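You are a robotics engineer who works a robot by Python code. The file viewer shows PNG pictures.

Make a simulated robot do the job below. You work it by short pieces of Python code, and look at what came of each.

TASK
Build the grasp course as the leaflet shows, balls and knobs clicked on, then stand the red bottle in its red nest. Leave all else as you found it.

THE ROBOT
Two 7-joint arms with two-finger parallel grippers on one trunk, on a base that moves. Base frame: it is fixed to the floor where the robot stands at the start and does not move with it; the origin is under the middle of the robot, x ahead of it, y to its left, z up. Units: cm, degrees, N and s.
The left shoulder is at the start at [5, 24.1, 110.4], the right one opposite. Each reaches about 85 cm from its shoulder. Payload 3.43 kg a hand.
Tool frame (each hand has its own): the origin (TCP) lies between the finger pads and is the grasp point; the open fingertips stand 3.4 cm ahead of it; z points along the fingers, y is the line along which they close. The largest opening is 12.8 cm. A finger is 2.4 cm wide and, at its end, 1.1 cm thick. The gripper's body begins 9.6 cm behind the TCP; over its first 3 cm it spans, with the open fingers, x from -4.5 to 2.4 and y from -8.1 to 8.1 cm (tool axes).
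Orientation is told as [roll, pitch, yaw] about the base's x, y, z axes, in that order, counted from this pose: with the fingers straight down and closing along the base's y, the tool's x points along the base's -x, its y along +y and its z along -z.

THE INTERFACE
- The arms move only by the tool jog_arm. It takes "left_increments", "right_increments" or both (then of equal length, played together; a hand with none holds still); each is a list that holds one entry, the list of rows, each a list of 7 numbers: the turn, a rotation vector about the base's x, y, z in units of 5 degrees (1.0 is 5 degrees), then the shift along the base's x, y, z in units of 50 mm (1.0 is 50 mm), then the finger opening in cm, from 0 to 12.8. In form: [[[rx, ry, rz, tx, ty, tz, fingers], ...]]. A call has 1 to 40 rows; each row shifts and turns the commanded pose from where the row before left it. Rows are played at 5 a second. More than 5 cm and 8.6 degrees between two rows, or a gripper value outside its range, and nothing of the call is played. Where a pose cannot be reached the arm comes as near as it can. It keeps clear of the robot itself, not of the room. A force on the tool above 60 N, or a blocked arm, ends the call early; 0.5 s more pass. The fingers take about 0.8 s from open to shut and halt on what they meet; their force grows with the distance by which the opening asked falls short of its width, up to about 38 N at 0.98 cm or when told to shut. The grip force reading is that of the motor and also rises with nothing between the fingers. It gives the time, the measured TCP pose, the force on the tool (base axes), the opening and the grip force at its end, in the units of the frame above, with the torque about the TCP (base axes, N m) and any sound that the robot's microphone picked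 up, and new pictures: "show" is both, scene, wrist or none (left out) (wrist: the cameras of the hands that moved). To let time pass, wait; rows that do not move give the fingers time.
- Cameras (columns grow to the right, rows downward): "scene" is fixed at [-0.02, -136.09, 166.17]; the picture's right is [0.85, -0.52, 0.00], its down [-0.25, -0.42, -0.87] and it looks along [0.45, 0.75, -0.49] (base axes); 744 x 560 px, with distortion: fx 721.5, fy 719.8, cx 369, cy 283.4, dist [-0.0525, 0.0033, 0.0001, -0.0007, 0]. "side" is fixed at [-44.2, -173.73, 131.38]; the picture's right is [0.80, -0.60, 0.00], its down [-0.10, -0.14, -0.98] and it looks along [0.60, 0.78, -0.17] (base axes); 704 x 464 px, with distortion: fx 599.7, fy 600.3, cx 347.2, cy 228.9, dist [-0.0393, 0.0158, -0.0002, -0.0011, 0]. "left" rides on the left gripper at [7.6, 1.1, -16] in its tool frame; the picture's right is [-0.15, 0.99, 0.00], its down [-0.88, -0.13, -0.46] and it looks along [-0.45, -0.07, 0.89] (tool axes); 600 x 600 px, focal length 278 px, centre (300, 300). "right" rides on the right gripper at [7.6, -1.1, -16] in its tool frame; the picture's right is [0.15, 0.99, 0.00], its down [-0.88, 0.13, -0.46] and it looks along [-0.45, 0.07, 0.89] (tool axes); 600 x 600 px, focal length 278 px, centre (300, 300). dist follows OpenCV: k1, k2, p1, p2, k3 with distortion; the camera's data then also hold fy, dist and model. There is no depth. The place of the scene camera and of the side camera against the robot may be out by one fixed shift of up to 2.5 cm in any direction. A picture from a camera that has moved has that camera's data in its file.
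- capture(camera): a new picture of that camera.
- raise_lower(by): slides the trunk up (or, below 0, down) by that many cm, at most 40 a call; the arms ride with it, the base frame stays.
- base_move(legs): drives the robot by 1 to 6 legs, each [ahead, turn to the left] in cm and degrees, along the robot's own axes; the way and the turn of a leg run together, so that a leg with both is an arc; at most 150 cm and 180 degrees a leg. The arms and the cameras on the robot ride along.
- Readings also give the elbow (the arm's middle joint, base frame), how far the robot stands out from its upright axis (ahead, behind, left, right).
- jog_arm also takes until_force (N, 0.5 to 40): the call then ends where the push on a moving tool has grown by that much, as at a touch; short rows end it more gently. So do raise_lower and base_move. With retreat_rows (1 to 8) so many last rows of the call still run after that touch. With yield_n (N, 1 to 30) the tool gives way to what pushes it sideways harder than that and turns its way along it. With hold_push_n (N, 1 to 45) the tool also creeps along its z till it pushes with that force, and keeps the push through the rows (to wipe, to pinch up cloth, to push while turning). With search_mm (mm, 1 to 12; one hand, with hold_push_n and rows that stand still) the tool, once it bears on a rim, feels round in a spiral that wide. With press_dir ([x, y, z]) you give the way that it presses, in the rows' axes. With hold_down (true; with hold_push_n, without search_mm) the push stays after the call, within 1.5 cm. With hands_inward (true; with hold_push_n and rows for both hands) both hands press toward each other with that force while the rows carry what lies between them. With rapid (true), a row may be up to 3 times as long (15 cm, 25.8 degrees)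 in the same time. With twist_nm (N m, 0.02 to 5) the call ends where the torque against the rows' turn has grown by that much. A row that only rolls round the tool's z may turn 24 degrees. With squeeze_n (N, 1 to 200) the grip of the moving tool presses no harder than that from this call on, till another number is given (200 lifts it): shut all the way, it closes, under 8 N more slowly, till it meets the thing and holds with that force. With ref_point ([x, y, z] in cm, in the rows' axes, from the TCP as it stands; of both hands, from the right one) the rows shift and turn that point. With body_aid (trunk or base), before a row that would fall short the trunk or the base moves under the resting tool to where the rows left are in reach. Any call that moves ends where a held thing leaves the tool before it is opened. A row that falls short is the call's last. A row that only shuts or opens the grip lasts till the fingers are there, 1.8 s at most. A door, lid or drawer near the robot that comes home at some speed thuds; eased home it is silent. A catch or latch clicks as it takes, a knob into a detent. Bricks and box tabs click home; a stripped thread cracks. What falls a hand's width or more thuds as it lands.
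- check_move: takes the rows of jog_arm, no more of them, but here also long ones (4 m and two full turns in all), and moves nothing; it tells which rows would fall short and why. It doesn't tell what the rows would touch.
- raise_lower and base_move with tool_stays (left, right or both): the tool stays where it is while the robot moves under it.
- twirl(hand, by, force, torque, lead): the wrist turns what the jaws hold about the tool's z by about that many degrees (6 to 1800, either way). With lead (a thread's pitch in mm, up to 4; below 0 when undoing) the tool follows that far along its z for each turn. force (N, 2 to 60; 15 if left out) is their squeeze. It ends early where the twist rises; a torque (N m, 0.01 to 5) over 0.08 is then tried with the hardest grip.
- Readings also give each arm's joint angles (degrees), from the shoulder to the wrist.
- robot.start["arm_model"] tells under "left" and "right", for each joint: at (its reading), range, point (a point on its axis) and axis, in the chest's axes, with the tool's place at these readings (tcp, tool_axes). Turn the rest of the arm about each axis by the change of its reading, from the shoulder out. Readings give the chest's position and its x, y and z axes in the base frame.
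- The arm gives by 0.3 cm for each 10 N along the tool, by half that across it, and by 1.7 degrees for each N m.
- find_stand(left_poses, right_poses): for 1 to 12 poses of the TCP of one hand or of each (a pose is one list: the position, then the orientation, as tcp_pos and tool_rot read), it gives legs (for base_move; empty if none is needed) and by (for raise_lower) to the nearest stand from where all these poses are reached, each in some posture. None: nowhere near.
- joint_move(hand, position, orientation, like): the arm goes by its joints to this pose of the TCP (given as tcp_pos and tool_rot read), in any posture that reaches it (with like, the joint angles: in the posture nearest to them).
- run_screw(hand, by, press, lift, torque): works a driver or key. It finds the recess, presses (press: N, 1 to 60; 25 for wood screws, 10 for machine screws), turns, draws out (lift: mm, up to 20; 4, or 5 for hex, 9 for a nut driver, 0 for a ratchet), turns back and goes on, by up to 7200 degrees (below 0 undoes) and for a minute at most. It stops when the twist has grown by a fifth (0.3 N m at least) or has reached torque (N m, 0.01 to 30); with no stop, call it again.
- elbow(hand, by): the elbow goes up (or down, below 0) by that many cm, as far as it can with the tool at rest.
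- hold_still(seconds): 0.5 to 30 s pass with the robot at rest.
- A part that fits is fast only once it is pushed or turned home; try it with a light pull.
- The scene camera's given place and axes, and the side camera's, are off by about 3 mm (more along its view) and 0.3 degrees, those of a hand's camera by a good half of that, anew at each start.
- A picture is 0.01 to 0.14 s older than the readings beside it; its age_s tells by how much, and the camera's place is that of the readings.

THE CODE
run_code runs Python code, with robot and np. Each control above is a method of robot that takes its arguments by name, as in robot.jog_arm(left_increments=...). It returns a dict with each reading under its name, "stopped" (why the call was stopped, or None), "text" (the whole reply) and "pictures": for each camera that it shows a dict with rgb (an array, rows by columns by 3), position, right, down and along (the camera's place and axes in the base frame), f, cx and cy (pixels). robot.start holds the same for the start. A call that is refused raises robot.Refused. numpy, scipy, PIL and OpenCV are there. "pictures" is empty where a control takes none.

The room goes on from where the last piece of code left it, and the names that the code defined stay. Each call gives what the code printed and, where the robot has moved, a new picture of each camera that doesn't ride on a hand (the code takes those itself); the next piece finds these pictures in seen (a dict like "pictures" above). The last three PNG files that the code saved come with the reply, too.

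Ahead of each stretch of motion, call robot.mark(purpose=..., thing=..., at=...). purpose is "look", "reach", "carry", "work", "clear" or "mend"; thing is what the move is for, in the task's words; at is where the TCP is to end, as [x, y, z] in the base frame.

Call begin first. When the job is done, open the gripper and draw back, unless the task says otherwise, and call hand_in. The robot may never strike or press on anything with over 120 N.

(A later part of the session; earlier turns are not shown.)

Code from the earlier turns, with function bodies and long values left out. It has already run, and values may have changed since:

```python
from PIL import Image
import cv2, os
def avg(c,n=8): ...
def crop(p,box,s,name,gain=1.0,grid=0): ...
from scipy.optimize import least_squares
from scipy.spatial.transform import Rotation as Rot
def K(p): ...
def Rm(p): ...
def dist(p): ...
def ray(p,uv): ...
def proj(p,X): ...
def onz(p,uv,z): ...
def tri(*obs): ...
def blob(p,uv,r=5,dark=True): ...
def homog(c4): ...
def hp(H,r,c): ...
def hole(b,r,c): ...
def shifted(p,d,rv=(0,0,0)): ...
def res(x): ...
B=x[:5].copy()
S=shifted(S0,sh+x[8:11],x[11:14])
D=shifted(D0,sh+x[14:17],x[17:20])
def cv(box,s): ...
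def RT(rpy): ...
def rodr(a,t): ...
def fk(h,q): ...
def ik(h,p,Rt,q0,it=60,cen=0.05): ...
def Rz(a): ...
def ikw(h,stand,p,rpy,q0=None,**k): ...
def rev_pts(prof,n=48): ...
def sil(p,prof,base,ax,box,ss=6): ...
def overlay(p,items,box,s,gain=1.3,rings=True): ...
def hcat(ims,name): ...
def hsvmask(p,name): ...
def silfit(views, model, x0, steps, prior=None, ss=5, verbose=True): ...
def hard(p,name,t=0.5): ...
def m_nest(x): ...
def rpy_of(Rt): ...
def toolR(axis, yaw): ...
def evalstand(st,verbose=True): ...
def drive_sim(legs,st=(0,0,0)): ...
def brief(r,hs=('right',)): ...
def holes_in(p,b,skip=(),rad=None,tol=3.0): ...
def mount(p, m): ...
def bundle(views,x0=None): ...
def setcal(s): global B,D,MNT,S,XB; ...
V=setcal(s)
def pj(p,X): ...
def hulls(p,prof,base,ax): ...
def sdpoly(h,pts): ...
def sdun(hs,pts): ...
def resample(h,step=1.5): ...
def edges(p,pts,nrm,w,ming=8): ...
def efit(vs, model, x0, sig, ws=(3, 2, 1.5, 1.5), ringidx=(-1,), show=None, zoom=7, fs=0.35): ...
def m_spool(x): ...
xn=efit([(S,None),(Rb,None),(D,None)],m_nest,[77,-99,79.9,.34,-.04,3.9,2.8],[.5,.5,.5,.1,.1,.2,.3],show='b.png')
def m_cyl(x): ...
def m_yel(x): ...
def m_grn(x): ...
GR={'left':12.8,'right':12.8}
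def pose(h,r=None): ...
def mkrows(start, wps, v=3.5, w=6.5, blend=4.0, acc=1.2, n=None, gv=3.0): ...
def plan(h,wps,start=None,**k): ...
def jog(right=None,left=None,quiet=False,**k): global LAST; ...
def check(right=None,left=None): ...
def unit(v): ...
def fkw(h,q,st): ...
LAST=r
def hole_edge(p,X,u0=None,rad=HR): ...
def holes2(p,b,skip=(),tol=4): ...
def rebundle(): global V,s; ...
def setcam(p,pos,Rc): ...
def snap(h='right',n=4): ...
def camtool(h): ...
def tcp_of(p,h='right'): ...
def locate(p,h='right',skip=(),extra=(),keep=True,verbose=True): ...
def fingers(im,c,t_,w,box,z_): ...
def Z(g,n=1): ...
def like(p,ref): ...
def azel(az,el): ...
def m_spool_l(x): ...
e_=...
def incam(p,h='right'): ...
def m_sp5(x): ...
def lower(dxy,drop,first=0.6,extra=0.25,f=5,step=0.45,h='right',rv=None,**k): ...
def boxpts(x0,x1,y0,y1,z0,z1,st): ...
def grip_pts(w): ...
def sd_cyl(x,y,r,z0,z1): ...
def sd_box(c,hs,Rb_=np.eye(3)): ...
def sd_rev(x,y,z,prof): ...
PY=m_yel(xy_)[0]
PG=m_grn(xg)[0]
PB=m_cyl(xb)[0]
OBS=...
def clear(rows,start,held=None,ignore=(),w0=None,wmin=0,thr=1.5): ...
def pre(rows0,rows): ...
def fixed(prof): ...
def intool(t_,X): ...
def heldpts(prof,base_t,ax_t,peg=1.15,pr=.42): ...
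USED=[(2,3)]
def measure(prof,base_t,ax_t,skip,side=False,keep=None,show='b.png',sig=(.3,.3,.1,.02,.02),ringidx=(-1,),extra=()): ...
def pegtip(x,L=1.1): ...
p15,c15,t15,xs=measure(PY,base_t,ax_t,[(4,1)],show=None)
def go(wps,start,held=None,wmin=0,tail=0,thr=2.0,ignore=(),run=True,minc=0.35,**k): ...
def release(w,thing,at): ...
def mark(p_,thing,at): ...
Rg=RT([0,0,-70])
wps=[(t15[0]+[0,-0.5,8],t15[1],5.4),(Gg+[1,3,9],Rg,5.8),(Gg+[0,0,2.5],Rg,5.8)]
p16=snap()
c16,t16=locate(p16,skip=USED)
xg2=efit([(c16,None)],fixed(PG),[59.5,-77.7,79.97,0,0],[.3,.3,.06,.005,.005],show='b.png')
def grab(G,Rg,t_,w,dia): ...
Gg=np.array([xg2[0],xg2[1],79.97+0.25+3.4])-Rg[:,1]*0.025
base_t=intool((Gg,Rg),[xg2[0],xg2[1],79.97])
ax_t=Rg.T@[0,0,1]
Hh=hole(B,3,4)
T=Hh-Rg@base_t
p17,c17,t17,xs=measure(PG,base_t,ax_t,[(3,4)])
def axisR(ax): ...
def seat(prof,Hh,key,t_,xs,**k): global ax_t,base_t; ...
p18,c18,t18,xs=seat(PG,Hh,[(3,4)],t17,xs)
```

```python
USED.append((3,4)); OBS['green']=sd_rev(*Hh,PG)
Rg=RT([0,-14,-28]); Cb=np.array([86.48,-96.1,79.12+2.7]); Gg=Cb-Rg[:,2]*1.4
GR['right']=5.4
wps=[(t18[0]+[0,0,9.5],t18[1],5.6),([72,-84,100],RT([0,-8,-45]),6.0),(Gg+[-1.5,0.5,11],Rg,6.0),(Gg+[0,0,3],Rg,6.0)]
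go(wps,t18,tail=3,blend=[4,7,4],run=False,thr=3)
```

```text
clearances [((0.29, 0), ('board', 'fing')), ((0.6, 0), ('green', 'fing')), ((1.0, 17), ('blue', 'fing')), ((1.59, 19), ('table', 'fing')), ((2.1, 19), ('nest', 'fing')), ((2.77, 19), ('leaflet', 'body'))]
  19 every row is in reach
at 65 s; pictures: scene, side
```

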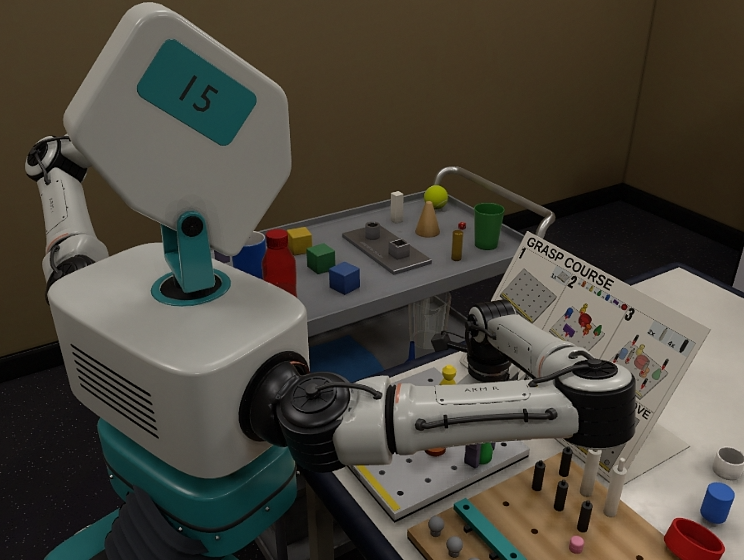

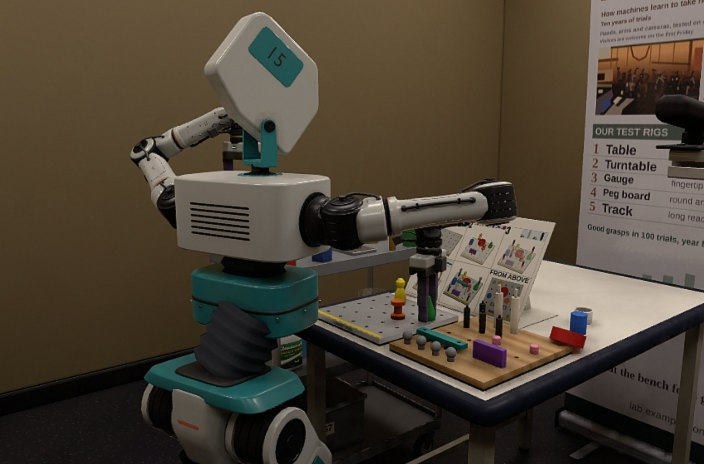

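```python
release(5.4,'green cone',t18[0]+[0,0,9]); mark('reach','blue cylinder',Gg)
go(wps,t18,tail=3,blend=[4,7,4],thr=1.5)
p19=snap(); c19,t19=locate(p19,skip=USED)
xb2=efit([(c19,None)],fixed(PB),[86.48,-96.1,79.12,0,0],[.3,.3,.06,.003,.003],show='b.png')
Image.fromarray(p19['rgb']).resize((1000,1000),Image.BICUBIC).save('a.png'); print(Gg+[0,0,3])
S3=like(avg('scene',4),S); D3=like(avg('side',4),D)
efit([(S3,None),(D3,None)],fixed(PG),[*Hh,0,0],[.3,.3,.3,.03,.03],show='c.png'); print(Hh)
```

```text
clearances [((0.29, 0), ('board', 'fing')), ((0.6, 0), ('green', 'fing')), ((1.0, 17), ('blue', 'fing'))]
  19 every row is in reach
t=70.2 stopped=None
 right: p=[86.24, -96.01, 86.01] rot=[0.0, -13.7, -27.9] F=[0.3, 0.5, -0.7] T=[-0.03, -0.02, 0.03] w=6.01 g=0.1 q=[100.0, 64.3, -110.3, 57.4, -89.4, 72.5, -137.9]
  right joints allow a turn about the tool's z of: [310.0, -30.0]
 locate n 0 0 corr [0. 0. 0. 0. 0. 0.] rms px None tcp [ 86.2  -96.    86.02] [ -0.   -13.72 -27.89]
 fit [86.459, -96.099, 79.067, 0.001, -0.001] sd [0.021, 0.013, 0.035, 0.002, 0.002] n 188 med 0.26
[ 86.18 -95.94  86.18]
 fit [62.736, -67.042, 79.947, 0.008, 0.009] sd [0.095, 0.092, 0.089, 0.023, 0.023] n 77 med 0.15
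[ 62.77 -67.    79.91]
at 70 s; pictures: scene, side, b.png, a.png, c.png
```

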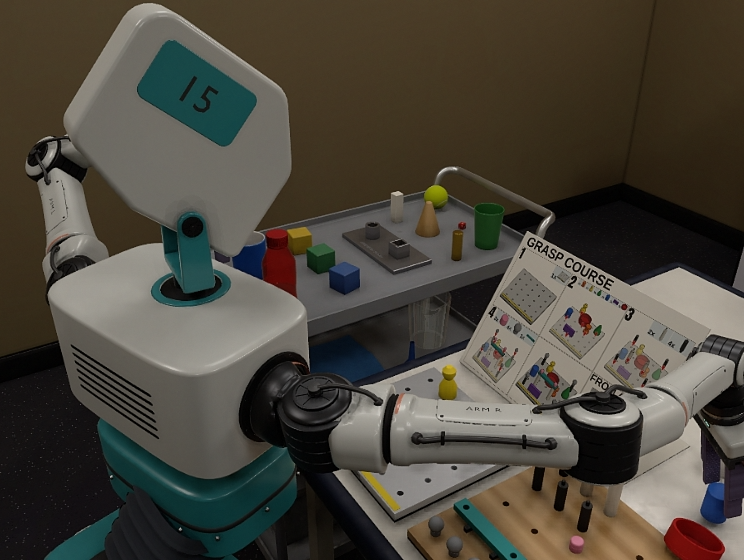

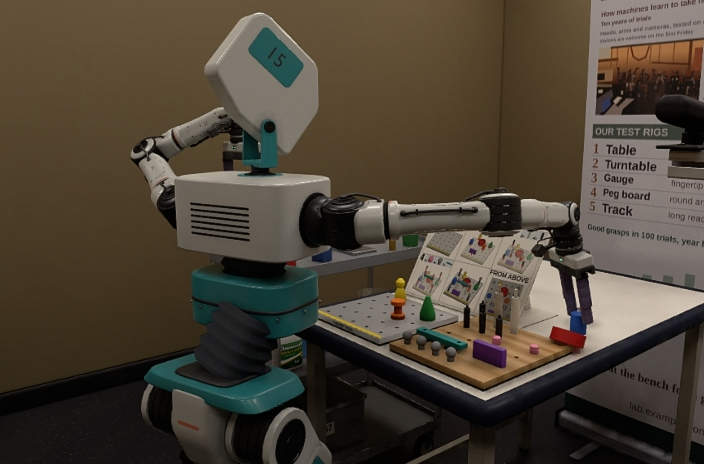

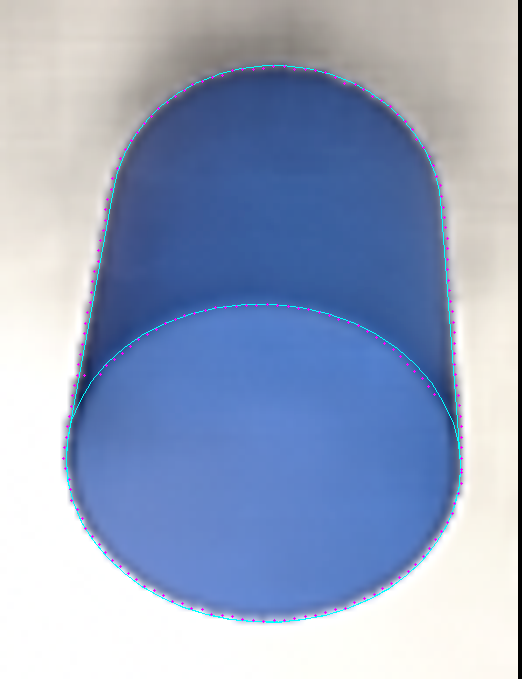

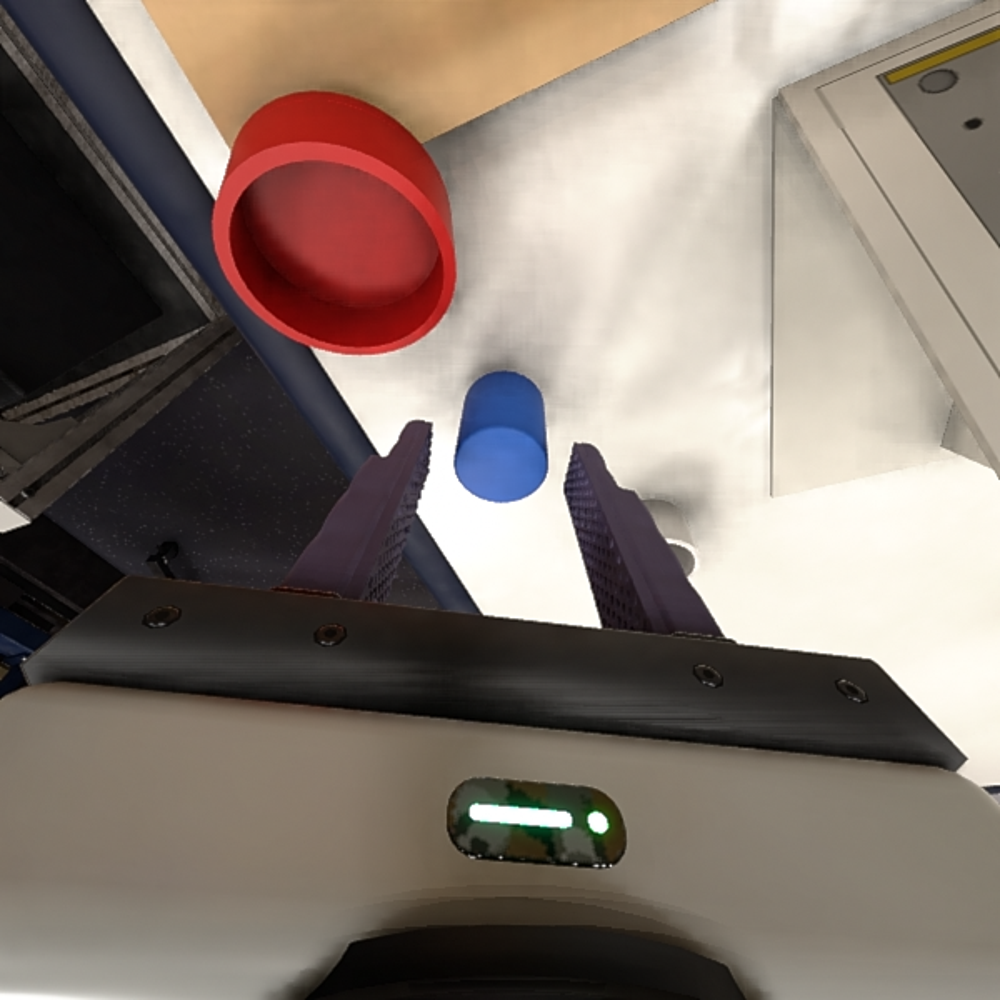

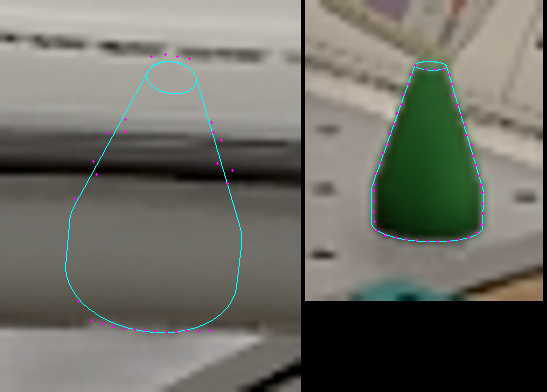

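```python
Cb=xb2[:3]+[0,0,2.7]; Gg=Cb-Rg[:,2]*1.4-Rg[:,1]*0.025
grab(Gg,Rg,t19,5.0,3.88)
base_t=intool((Gg,Rg),xb2[:3]); ax_t=Rg.T@[0,0,1]
OBS.pop('blue'); Hh=hole(B,2,0); T=Hh-Rg@base_t; mark('carry','blue cylinder',T)
go([(Gg+[-1.5,0,14.5],Rg,0),([69,-78,98.5],Rg,0),(T+[.5,-1.5,10],Rg,0),(T+[0,0,2.2],Rg,0)],(Gg,Rg),heldpts(PB,base_t,ax_t),wmin=3.9,blend=[6,8,5],thr=3,minc=1.5)
p20,c20,t20,xs=measure(PB,base_t,ax_t,[(2,0)]); print(Hh)
Image.fromarray(p20['rgb']).resize((1000,1000),Image.BICUBIC).save('a.png')
```

```text
t=72.9 stopped=None
 right: p=[86.15, -95.86, 83.32] rot=[0.0, -14.1, -28.1] F=[0.4, 1.5, -0.1] T=[-0.01, 0.02, 0.01] w=3.87 g=38.3 q=[96.5, 64.1, -110.5, 57.4, -89.4, 68.8, -136.8]
  right joints allow a turn about the tool's z of: [310.0, -30.0]
 clearances [((0.11, 0), ('table', 'held')), ((1.05, 25), ('board', 'held')), ((1.73, 0), ('table', 'fing')), ((1.95, 11), ('wp1', 'held')), ((2.56, 0), ('nest', 'fing')), ((2.67, 25), ('board', 'fing')), ((2.79, 1), ('nest', 'held')), ((2.81, 0), ('leaflet', 'body'))]
  26 every row is in reach
t=78.6 stopped=None
 right: p=[56.85, -45.25, 86.4] rot=[0.0, -14.1, -28.3] F=[1.3, 0.2, -0.7] T=[0.04, 0.02, 0.01] w=3.87 g=37.7 q=[103.8, 11.1, -107.1, 99.7, -88.8, 83.9, -44.3]
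  right joints allow a turn about the tool's z of: [220.0, -120.0]
 locate n 11 0 corr [-0.01  0.05  0.09  0.02  0.1  -0.01] rms px 0.08 tcp [ 56.87 -45.24  86.41] [ -0.06 -14.06 -28.26]
 fit [57.171, -45.372, 82.217, 0.002, -0.013] sd [0.021, 0.014, 0.03, 0.003, 0.003] n 202 med 0.25
 expected [ 57.18 -45.38  82.35]  in tool [0.7  0.03 4.15]
[ 57.15 -45.46  79.91]
at 79 s; pictures: scene, side, b.png, a.png
```

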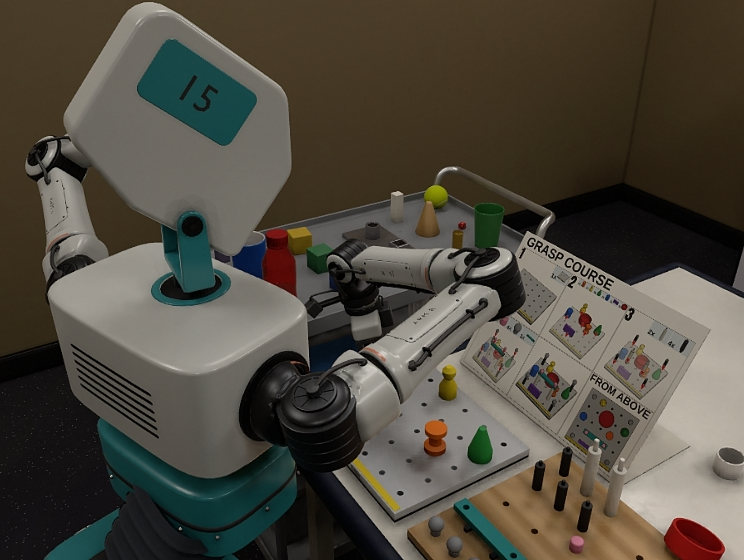

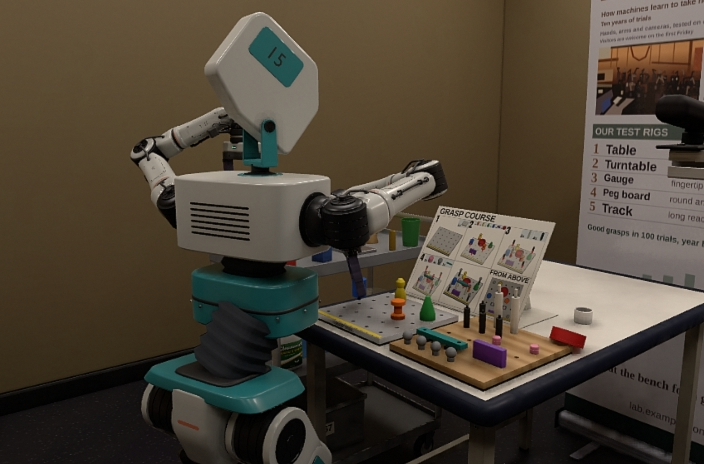

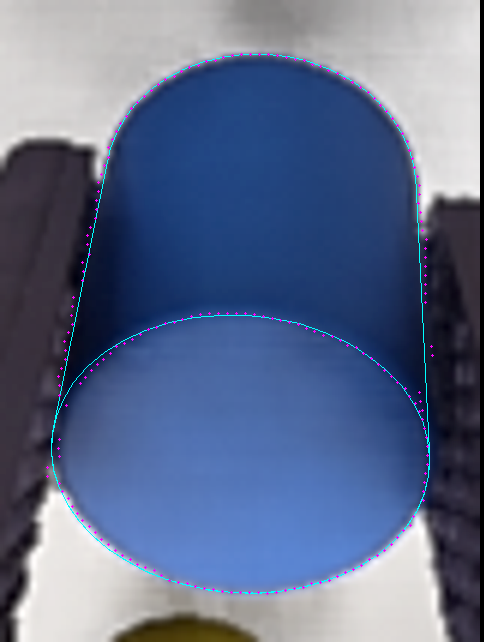

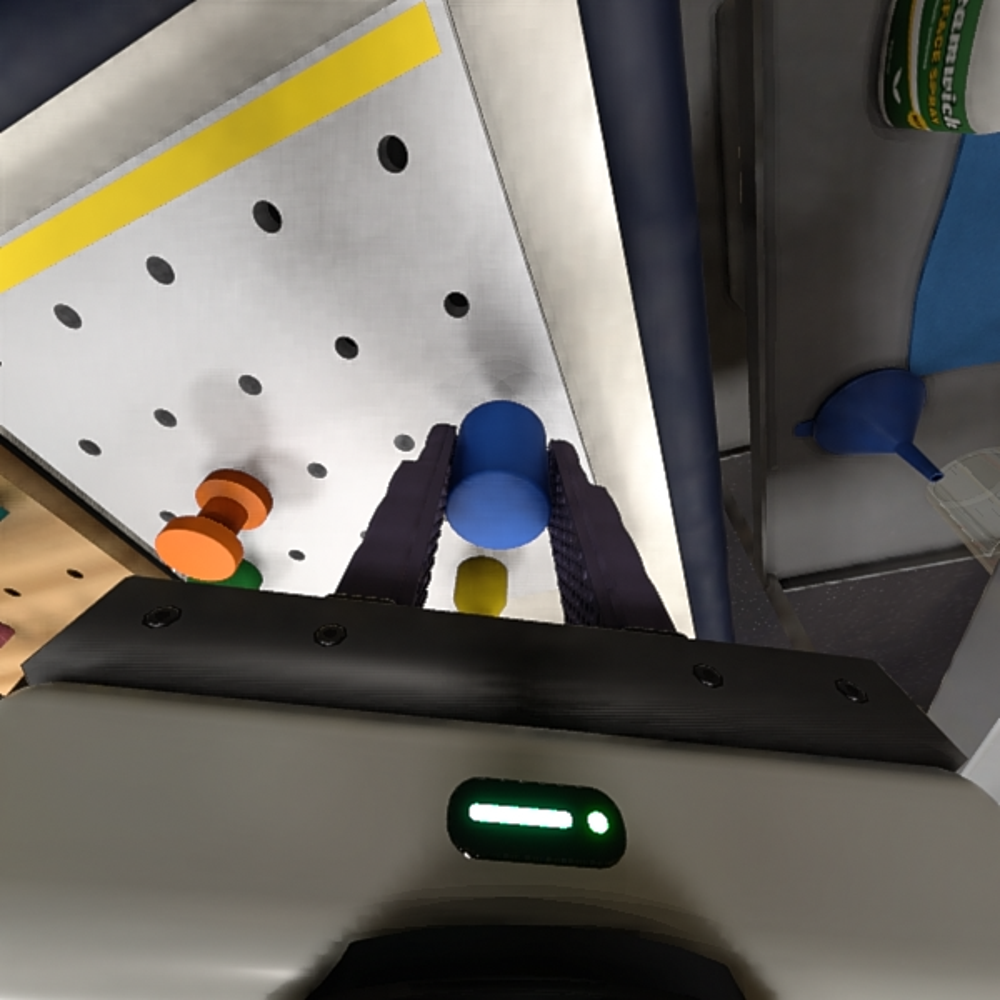

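```python
p21,c21,t21,xs=seat(PB,Hh,[(2,0)],t20,xs)
rebundle(); ZB=B[2]
# box fit
BE=[(0,1),(1,3),(3,2),(2,0),(4,5),(5,7),(7,6),(6,4),(0,4),(1,5),(2,6),(3,7)]
def boxc(c,dims,Rb_): return np.array([[sx*dims[0]/2,sy*dims[1]/2,sz*dims[2]] for sz in (0,1) for sy in (-1,1) for sx in (-1,1)])@Rb_.T+c
BF=[(0,1,3,2),(4,5,7,6),(0,1,5,4),(2,3,7,6),(0,2,6,4),(1,3,7,5)]
def visedges(p,C):
    cen=C.mean(0); E=set()
    for f in BF:
        fc=C[list(f)].mean(0)
        if unit(fc-cen)@unit(p['position']-fc)>0.03:
            for i in range(4): E.add(tuple(sorted((f[i],f[(i+1)%4]))))
    return sorted(E)
def bfit(vs,model,x0,sig,ws=(3,2,1.5,1.5),show=None,fs=.35,pts=()):
    x0=np.array(x0,float); sig=np.array(sig,float); x=x0.copy()
    for w in ws:
        E=[]
        for p,keep in vs:
            C=boxc(*model(x)); u=pj(p,C); L=[]
            for i,j in visedges(p,C):
                l_=np.linalg.norm(u[j]-u[i])
                if l_<5: continue
                t=np.arange(2,l_-2,1.5)/l_; q=u[i]+t[:,None]*(u[j]-u[i]); n=np.array([u[j,1]-u[i,1],u[i,0]-u[j,0]])/l_
                e_,ok=edges(p,q,np.tile(n,(len(q),1)),w)
                if keep is not None: ok&=keep(q)
                L.append((i,j,e_[ok]))
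            E.append(L)
        def res(x):
            C=boxc(*model(x)); o=[]
            for (p,_),L in zip(vs,E):
                u=pj(p,C)
                for i,j,e_ in L: o.append((e_-u[i])@unit([u[j,1]-u[i,1],u[i,0]-u[j,0]]))
            return np.concatenate(o)/fs
        def res2(x):
            r_=res(x); ex=[(pj(p,f(x)[None])[0]-uv)/.12 for p,f,uv in pts]
            return np.r_[np.sign(r_)*np.sqrt(np.log1p(r_**2))*.5,(x-x0)/sig,np.ravel(ex)]
        def jac(x): return np.array([(res2(x+h_)-res2(x-h_))/(2*h_.sum()) for h_ in np.diag(np.minimum(sig*.1,.004))]).T
        so=least_squares(res2,x,jac=jac,max_nfev=12,x_scale=sig); x=so.x
    sdv=np.sqrt(np.diag(np.linalg.inv(so.jac.T@so.jac)))
    if show:
        ims=[]
        for (p,_),L in zip(vs,E):
            C=boxc(*model(x)); uu=pj(p,C); box=(int(uu[:,0].min()-8),int(uu[:,1].min()-8),int(uu[:,0].max()+9),int(uu[:,1].max()+9))
            z_=max(2,min(7,int(700/max(box[2]-box[0],box[3]-box[1])))); im=overlay(p,[],box,z_,1.2); U=np.round((uu-box[:2]+.5)*z_-.5).astype(int)
            for i,j,e_ in L:
                cv2.line(im,tuple(U[i]),tuple(U[j]),(0,255,255),1)
                for q in e_: cv2.circle(im,tuple(np.round((q-box[:2]+.5)*z_-.5).astype(int)),1,(255,255,0),-1)
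            ims.append(im)
        hcat(ims,show)
    print(' bfit',np.round(x,3).tolist(),'sd',np.round(sdv,3).tolist(),'med',np.median(np.abs(res(x)*fs)).round(2))
    return x
def Rx3(x): return Rot.from_euler('xyz',x,degrees=True).as_matrix()
def m_box(x): return x[:3],x[4:7],Rz(x[3])
xw=bfit([(V[1],None),(D,None)],m_box,[52.85,-95.8,80,.6,1.2,7.8,4.0],[.5,.5,.08,2,.3,.4,.3],ws=(4,3,2,1.5,1.5),show='a.png')
xbar=bfit([(V[1],None),(D,None),(S,None),(V[2],None),(V[4],None),(c16,lambda q:q[:,1]<325)],m_box,[52.55,-81.85,80.85,.6,2.4,13.8,1.15],[.5,.5,.3,2,.3,.4,.3],ws=(4,3,2,1.5,1.5),show='b.png')
```

```text
t=80.7 stopped=stopped in row 7 (right hand): the force on the tool changed by as much as was asked; the commanded pose now lies on the row's line, as far along as the tool got
 right: p=[56.93, -45.31, 83.97] rot=[0.0, -14.1, -28.3] F=[-1.4, 0.9, -0.7] T=[0.04, 0.02, -0.01] w=3.87 g=38.2 q=[101.5, 10.8, -108.8, 99.6, -91.2, 82.0, -43.4]
  right joints allow a turn about the tool's z of: [220.0, -120.0]
  stopped in row 7 (right hand): the force on the tool changed by as much as was asked; the commanded pose now lies on the row's line, as far along as the tool got
 dropped 2.43 of 2.31
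 locate n 8 0 corr [-0.05 -0.05  0.08 -0.02  0.04 -0.  ] rms px 0.04 tcp [ 56.86 -45.35  84.09] [ -0.09 -14.07 -28.26]
 fit [57.172, -45.482, 79.86, 0.009, -0.011] sd [0.021, 0.015, 0.029, 0.003, 0.004] n 209 med 0.25
 expected [ 57.17 -45.48  79.89]  in tool [0.7  0.03 4.18]
 off hole [ 0.02 -0.02 -0.05]
B [57.302, -56.234, 79.99, 0.575, 5.399] [0.039, 0.04, 0.062, 0.059, 0.007] 
mount [0.035, -0.058, 0.168, -0.022, 0.111, 0.096] [0.046, 0.05, 0.059, 0.045, 0.045, 0.052] 
last views [[0.007, -0.065, 0.011, -0.038, 0.03, -0.005], [-0.012, 0.051, 0.044, 0.02, 0.04, 0.006], [-0.037, -0.047, 0.049, -0.012, 0.019, 0.002]] rms 0.41
 bfit [52.726, -95.702, 80.052, 0.664, 1.463, 7.862, 3.91] sd [0.009, 0.02, 0.036, 0.209, 0.019, 0.037, 0.047] med 0.16
 bfit [52.557, -81.758, 81.964, 0.678, 2.379, 13.917, 0.018] sd [0.003, 0.011, 0.018, 0.044, 0.006, 0.022, 0.021] med 0.12
at 81 s; pictures: scene, side, a.png
```

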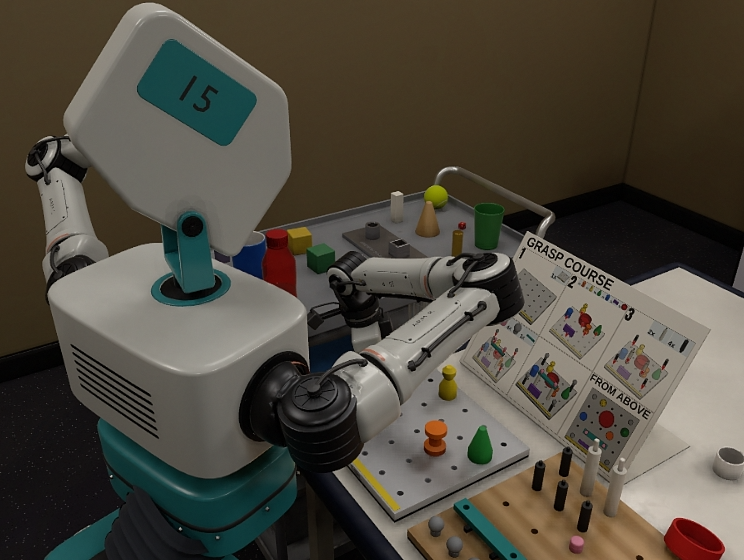

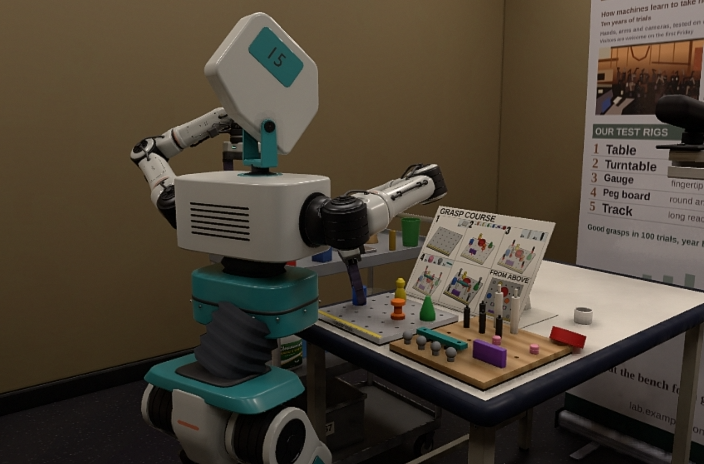

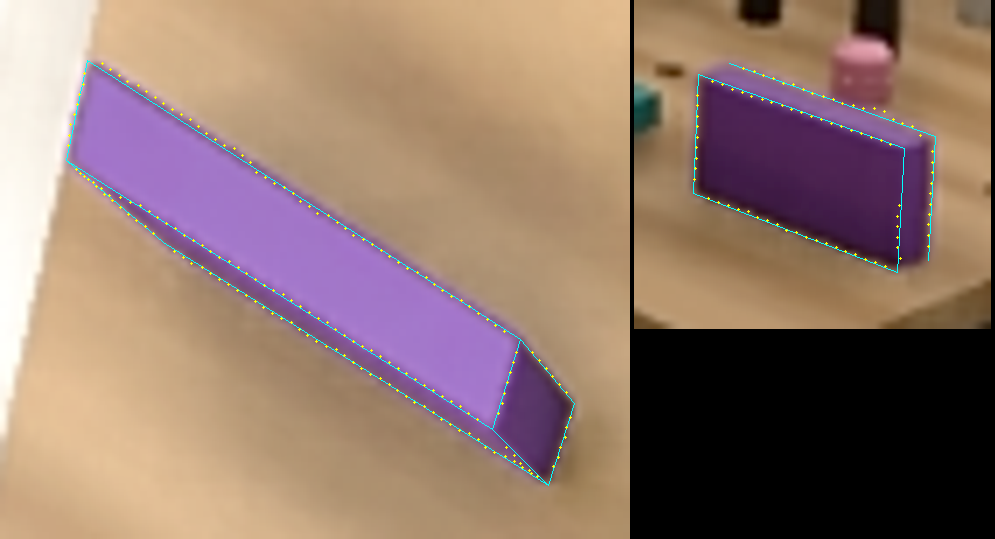

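```python
ys=[]
for p,prof,b_t,a_t in [(p15,PY,[-.27,0,3.75],RT([0,10,-90]).T@[0,0,1]),(p18,PG,[.06,0,3.33],[0,0,-1]),(p21,PB,[.7,0,4.18],RT([0,-14,-28]).T@[0,0,1])]:
    c,t_=locate(p,skip=USED+[(2,0)],keep=False,verbose=False); a_=t_[1]@a_t
    x=efit([(c,None)],fixed(prof),[*(t_[0]+t_[1]@b_t),a_[0]/a_[2],a_[1]/a_[2]],(.3,.3,.1,.02,.02)); ys.append(intool(t_,x[:3]+[0,0,1.5])[1])
YOFF=float(np.mean(ys)); print(ys); t21=t_
USED.append((2,0)); OBS['blue']=sd_cyl(*hole(B,2,0)[:2],1.95,ZB,ZB+5)
OBS['purple']=sd_box([xw[0],xw[1],82],[.73,3.93,2])
Rg=RT([0,0,-90+xw[3]]); Gg=np.array([xw[0],xw[1],80.03+0.9+3.4])
GR['right']=5.4
wps=[(t21[0]+[-.5,.3,7.5],t21[1],5.4),([55,-72,93],RT([0,-4,-70]),4.2),(Gg+[0,1,8],Rg,3.6),(Gg+[0,0,2.5],Rg,3.6)]
go(wps,t21,tail=2.5,blend=[3,8,4],run=False,thr=3)
release(5.4,'blue cylinder',t21[0]+[0,0,7.5]); mark('reach','purple wall',Gg)
go(wps,t21,tail=2.5,blend=[3,8,4],thr=1)
p22=snap(); c22,t22=locate(p22,skip=USED)
def m_boxd(dims): return lambda x:(x[:3],dims,Rx3(x[3:6]))
xw2=bfit([(c22,None)],m_box,xw,[.3,.3,.06,1,.05,.05,.05],show='b.png')
Image.fromarray(p22['rgb']).resize((1000,1000),Image.BICUBIC).save('a.png'); print(Gg+[0,0,2.5])
```

```text
fit [68.063, -50.775, 79.916, 0.009, -0.014] sd [0.01, 0.012, 0.048, 0.002, 0.003] n 240 med 0.12
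 fit [62.79, -66.976, 80.16, 0.0, 0.002] sd [0.01, 0.015, 0.042, 0.003, 0.003] n 194 med 0.12
 fit [57.223, -45.465, 79.924, 0.01, -0.01] sd [0.021, 0.015, 0.028, 0.003, 0.004] n 210 med 0.26
[np.float64(0.04178440522015133), np.float64(0.03772925752505979), np.float64(0.0521696393233053)]
 clearances [((0.67, 2), ('blue', 'fing')), ((0.76, 0), ('board', 'fing')), ((0.93, 21), ('tray', 'fing')), ((1.06, 21), ('purple', 'fing')), ((2.66, 0), ('table', 'fing'))]
  21 every row is in reach
 clearances [((0.67, 2), ('blue', 'fing')), ((0.76, 0), ('board', 'fing')), ((0.93, 21), ('tray', 'fing'))]
  21 every row is in reach
t=85.9 stopped=None
 right: p=[52.56, -95.81, 86.95] rot=[0.0, 0.2, -89.3] F=[0.0, -0.3, 0.1] T=[-0.02, 0.05, 0.01] w=3.58 g=0.1 q=[101.3, 119.4, -96.7, 127.3, -92.4, 95.8, -62.2]
  right joints allow a turn about the tool's z of: [230.0, -110.0]
 locate n 0 0 corr [0. 0. 0. 0. 0. 0.] rms px None tcp [ 52.65 -95.83  87.01] [  0.03   0.14 -89.24]
 bfit [52.757, -95.753, 80.061, 0.913, 1.482, 7.867, 3.926] sd [0.007, 0.026, 0.055, 0.147, 0.012, 0.032, 0.044] med 0.2
[ 52.73 -95.7   86.83]
at 86 s; pictures: scene, side, b.png, a.png
```

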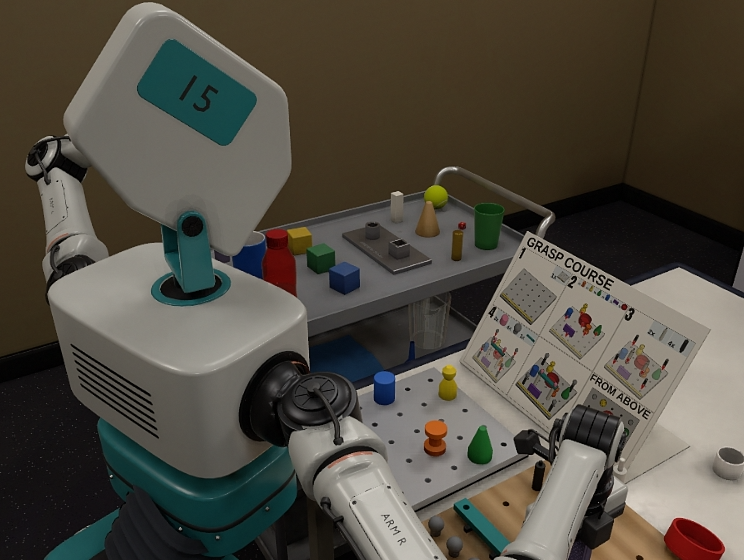

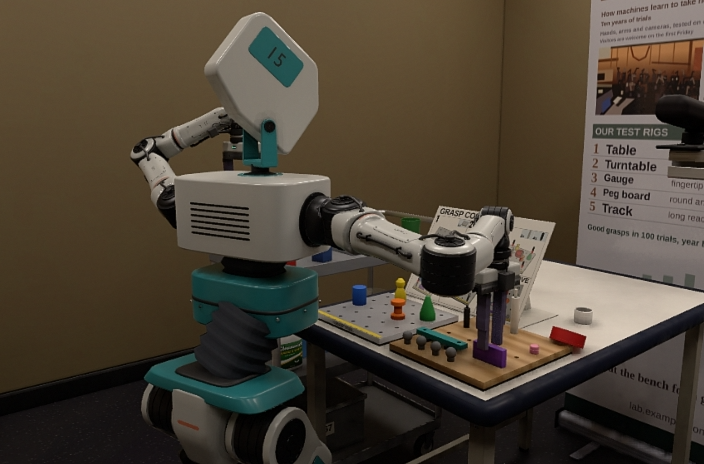

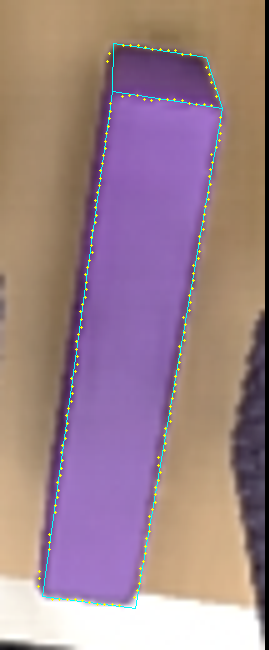

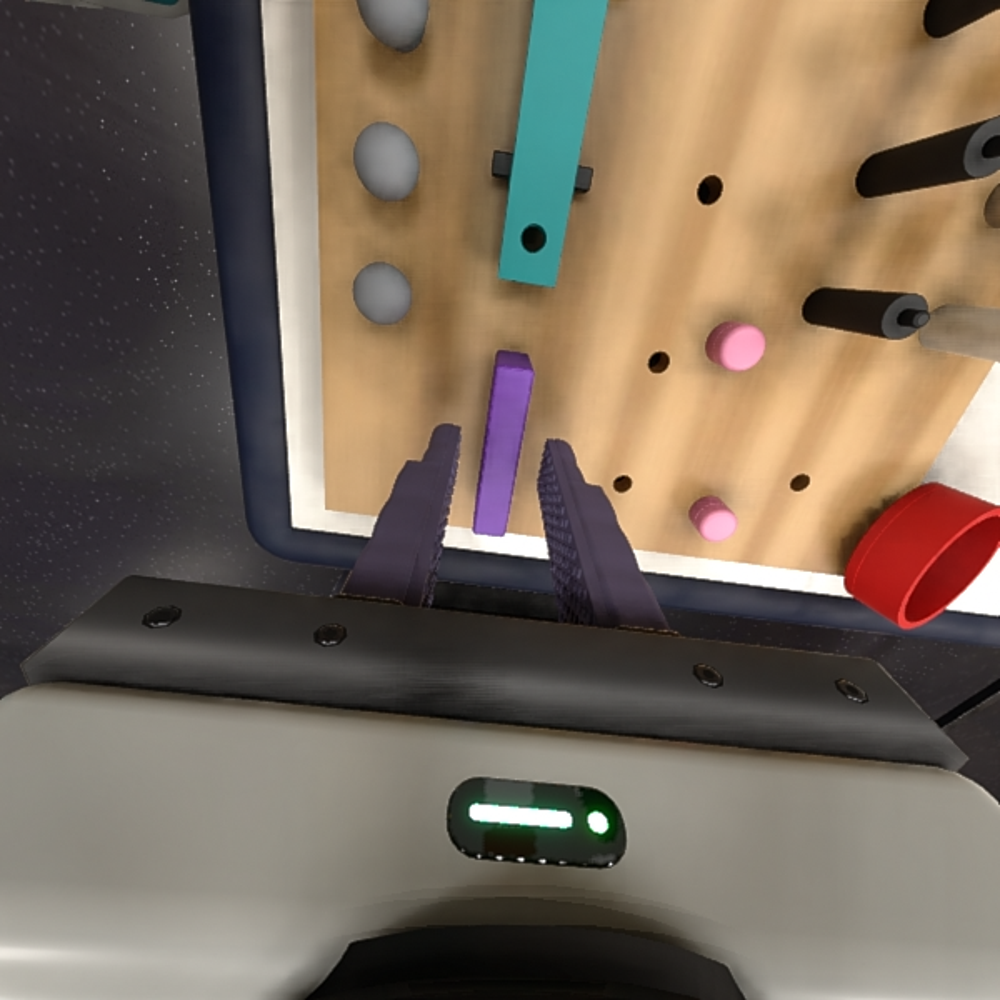

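```python
print(LAST['right_elbow'])
WD=np.array([1.46,7.86,3.92])
Gg=np.array([xw2[0],xw2[1],xw2[2]+0.9+3.4])-Rg[:,1]*YOFF
grab(Gg,Rg,t22,2.8,1.46)
base_t=intool((Gg,Rg),xw2[:3]); Rw_t=Rg.T@Rz(xw[3])
held=np.vstack([boxpts(-.73,.73,-3.93,3.93,0,3.9,.7),boxpts(-.4,.4,-3.1,3.1,-1.15,0,.7)])@Rw_t.T+base_t
OBS.pop('purple'); Hh=(hole(B,0,1)+hole(B,0,2))/2; Rt=RT([0,0,-90+B[3]]); T=Hh-Rt@base_t; mark('carry','purple wall',T)
go([(Gg+[0,0,7],Rg,0),(T+[0,-3,6.5],Rt,0),(T+[0,0,2.2],Rt,0)],(Gg,Rg),held,wmin=1.4,blend=[4,3.5],thr=3,minc=1.2)
p23=snap(); c23,t23=locate(p23,skip=USED+[(0,1),(0,2)])
b_=t23[0]+t23[1]@base_t; e_=Rot.from_matrix(t23[1]@Rw_t).as_euler('xyz',degrees=True)
xs=bfit([(c23,None)],m_boxd(WD),[*b_,*e_],[.3,.3,.1,1,.5,.5],show='b.png'); print(b_,e_,Hh,B[3])
Image.fromarray(p23['rgb']).resize((1000,1000),Image.BICUBIC).save('a.png')
```

```text
[25.66, -108.25, 107.76]
t=88.1 stopped=None
 right: p=[52.69, -95.66, 84.16] rot=[0.0, 0.1, -89.3] F=[-1.1, 0.1, -0.2] T=[-0.02, 0.0, 0.0] w=1.49 g=38.4 q=[99.8, 119.4, -101.1, 127.1, -95.2, 90.8, -62.1]
  right joints allow a turn about the tool's z of: [230.0, -110.0]
 clearances [((-0.89, 0), ('tray', 'held')), ((1.11, 0), ('table', 'held')), ((1.14, 17), ('board', 'held')), ((1.16, 0), ('tray', 'fing')), ((2.66, 9), ('ball1', 'held'))]
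  18 right hand would fall short: row 9, 10 (row 9: joint 4 at its end (1 is at the shoulder); short by 2.3 cm and 0.0 degrees; another posture of the arm reaches the last pose; with body_aid the robot looks for a place from which the rows are in reach)
Traceback (most recent call last):
  File "code48", line 9, in <module>
    go([(Gg+[0,0,7],Rg,0),(T+[0,-3,6.5],Rt,0),(T+[0,0,2.2],Rt,0)],(Gg,Rg),held,wmin=1.4,blend=[4,3.5],thr=3,minc=1.2)
    ~~^^^^^^^^^^^^^^^^^^^^^^^^^^^^^^^^^^^^^^^^^^^^^^^^^^^^^^^^^^^^^^^^^^^^^^^^^^^^^^^^^^^^^^^^^^^^^^^^^^^^^^^^^^^^^^^
  File "code40", line 10, in go
    if bad or 'every row is in reach' not in t: raise RuntimeError(f'not run: {bad} {t}')
                                                ^^^^^^^^^^^^^^^^^^^^^^^^^^^^^^^^^^^^^^^^^
RuntimeError: not run: [] right hand would fall short: row 9, 10 (row 9: joint 4 at its end (1 is at the shoulder); short by 2.3 cm and 0.0 degrees; another posture of the arm reaches the last pose; with body_aid the robot looks for a place from which the rows are in reach)
at 88 s; pictures: scene, side
```

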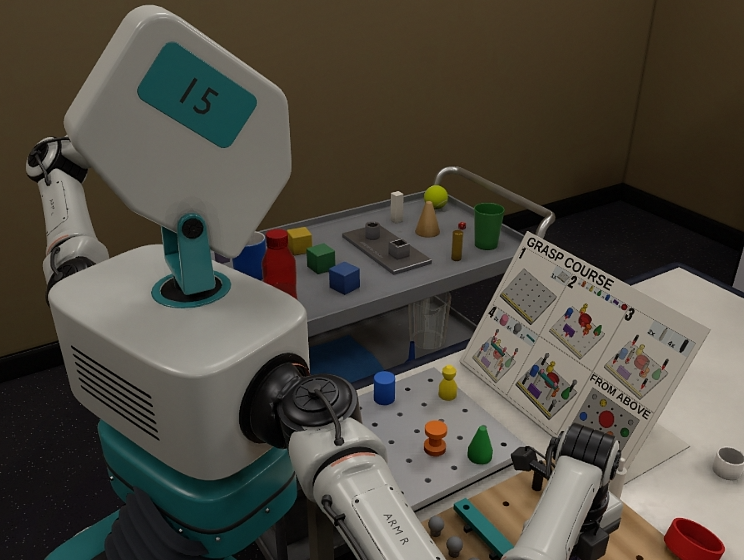

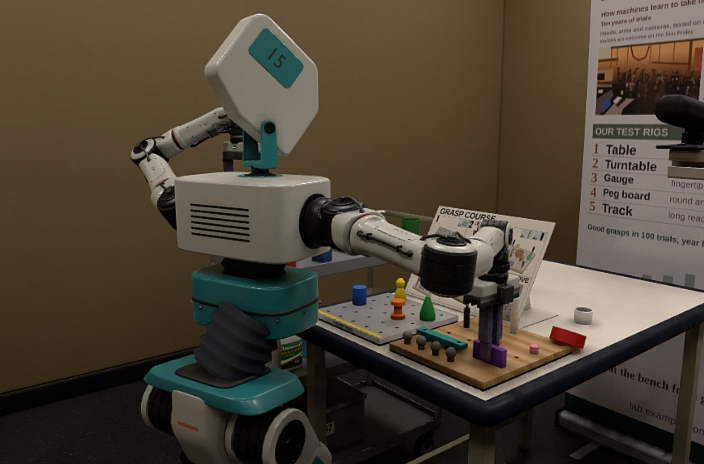

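```python
go([(Gg+[0,0,7.5],Rg,0),([53.5,-70,91.8],Rt,0),(T+[.5,-1.5,6.5],Rt,0),(T+[0,0,2.2],Rt,0)],(Gg,Rg),held,wmin=1.4,blend=[4,8,3.5],thr=3,minc=1.2)
p23=snap(); c23,t23=locate(p23,skip=USED+[(0,1),(0,2)])
b_=t23[0]+t23[1]@base_t; e_=Rot.from_matrix(t23[1]@Rw_t).as_euler('xyz',degrees=True)
xs=bfit([(c23,None)],m_boxd(WD),[*b_,*e_],[.3,.3,.1,1,.5,.5],show='b.png'); print(b_,e_,Hh,B[3])
Image.fromarray(p23['rgb']).resize((1000,1000),Image.BICUBIC).save('a.png')
```

```text
clearances [((-0.9, 0), ('tray', 'held')), ((1.1, 0), ('table', 'held')), ((1.14, 18), ('board', 'held')), ((1.15, 0), ('tray', 'fing'))]
  19 every row is in reach
t=92.4 stopped=None
 right: p=[46.58, -53.6, 86.27] rot=[0.0, 0.1, -89.3] F=[-0.3, -0.1, -0.6] T=[-0.02, -0.01, 0.0] w=1.49 g=38.3 q=[92.4, 30.6, -93.5, 128.4, -89.9, 86.8, 27.6]
  right joints allow a turn about the tool's z of: [140.0, -200.0]
 locate n 10 0 corr [-0.04  0.09 -0.02  0.04  0.02 -0.  ] rms px 0.03 tcp [ 46.46 -53.64  86.24] [ -0.02   0.13 -89.31]
 bfit [46.522, -53.672, 82.135, 0.073, 0.106, 0.963] sd [0.026, 0.021, 0.042, 0.263, 0.377, 0.142] med 0.38
[ 46.5  -53.63  81.94] [0.13 0.02 0.69] [ 46.48 -53.64  79.99] 0.575204290736089
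at 92 s; pictures: scene, side, b.png, a.png
```

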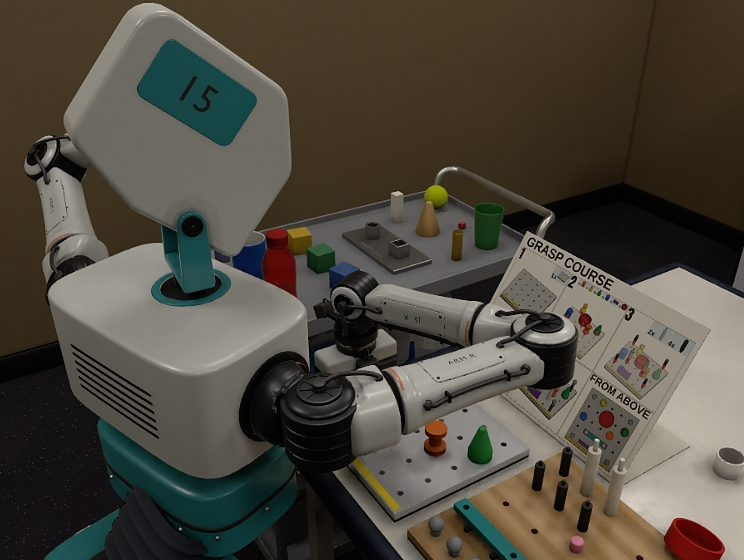

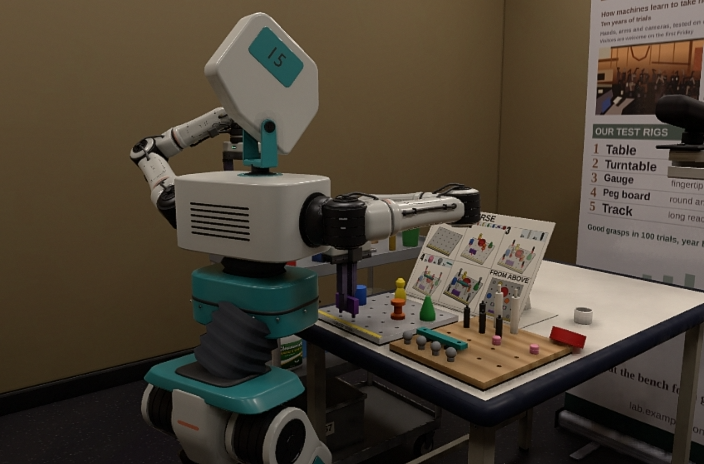

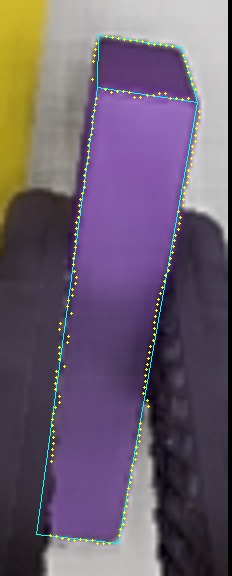

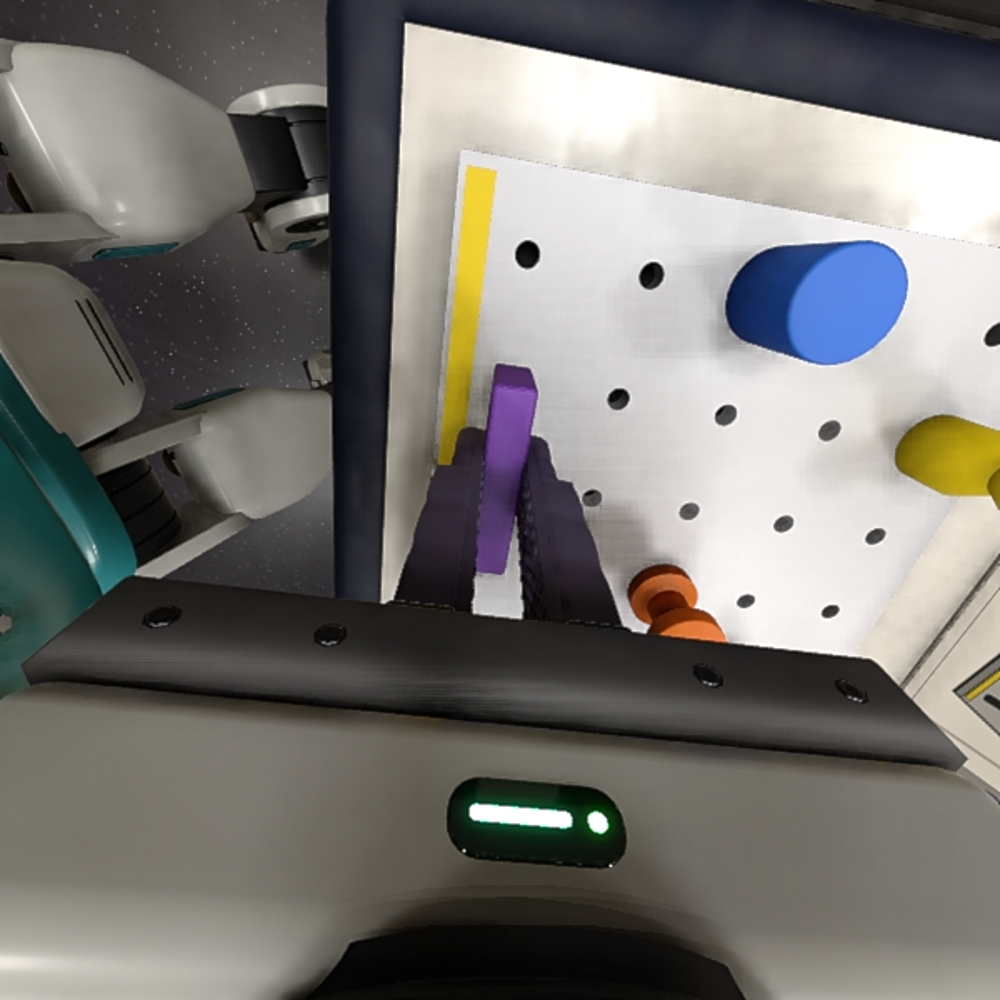

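```python
d_=Hh-xs[:3]; base_t=intool(t23,xs[:3])
r=lower([d_[0]*.7,d_[1]*.7],-d_[2],rv=[0,0,-0.2])
p24=snap(); c24,t24=locate(p24,skip=USED+[(0,1),(0,2)])
b_=t24[0]+t24[1]@base_t; e_=Rot.from_matrix(t24[1]@Rw_t).as_euler('xyz',degrees=True)
xs=bfit([(c24,None)],m_boxd(WD),[*b_,*e_],[.3,.3,.1,1,.5,.5]); print(b_,Hh)
c19=mount(p19,MNT['right'])
xn2=efit([(S,None),(D,None),(V[1],None),(c19,None),(c22,lambda q:q[:,0]<597)],m_nest,xn,[.3,.3,.3,.05,.05,.1,.1],show='a.png')
print(np.degrees(np.arctan(xn2[3:5])))
```

```text
t=94.4 stopped=stopped in row 6 (right hand): the force on the tool changed by as much as was asked; the commanded pose now lies on the row's line, as far along as the tool got
 right: p=[46.46, -53.61, 84.4] rot=[0.1, 0.1, -89.8] F=[-0.5, -1.9, 0.3] T=[-0.03, 0.01, 0.0] w=1.49 g=37.6 q=[90.1, 30.3, -95.7, 128.1, -93.5, 85.4, 28.1]
  right joints allow a turn about the tool's z of: [140.0, -200.0]
  stopped in row 6 (right hand): the force on the tool changed by as much as was asked; the commanded pose now lies on the row's line, as far along as the tool got
 dropped 1.87 of 2.15
 locate n 10 0 corr [ 0.02  0.01 -0.15  0.02  0.04  0.06] rms px 0.05 tcp [ 46.45 -53.61  84.13] [  0.02   0.17 -89.75]
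 bfit [46.5, -53.631, 80.065, -0.059, 0.169, 0.544] sd [0.027, 0.02, 0.042, 0.26, 0.381, 0.142] med 0.35
[ 46.51 -53.64  80.03] [ 46.48 -53.64  79.99]
 fit [76.873, -98.996, 79.58, 0.428, 0.01, 3.932, 2.949] sd [0.006, 0.006, 0.009, 0.002, 0.002, 0.004, 0.009] n 932 med 0.22
[23.16  0.56]
at 94 s; pictures: scene, side
```

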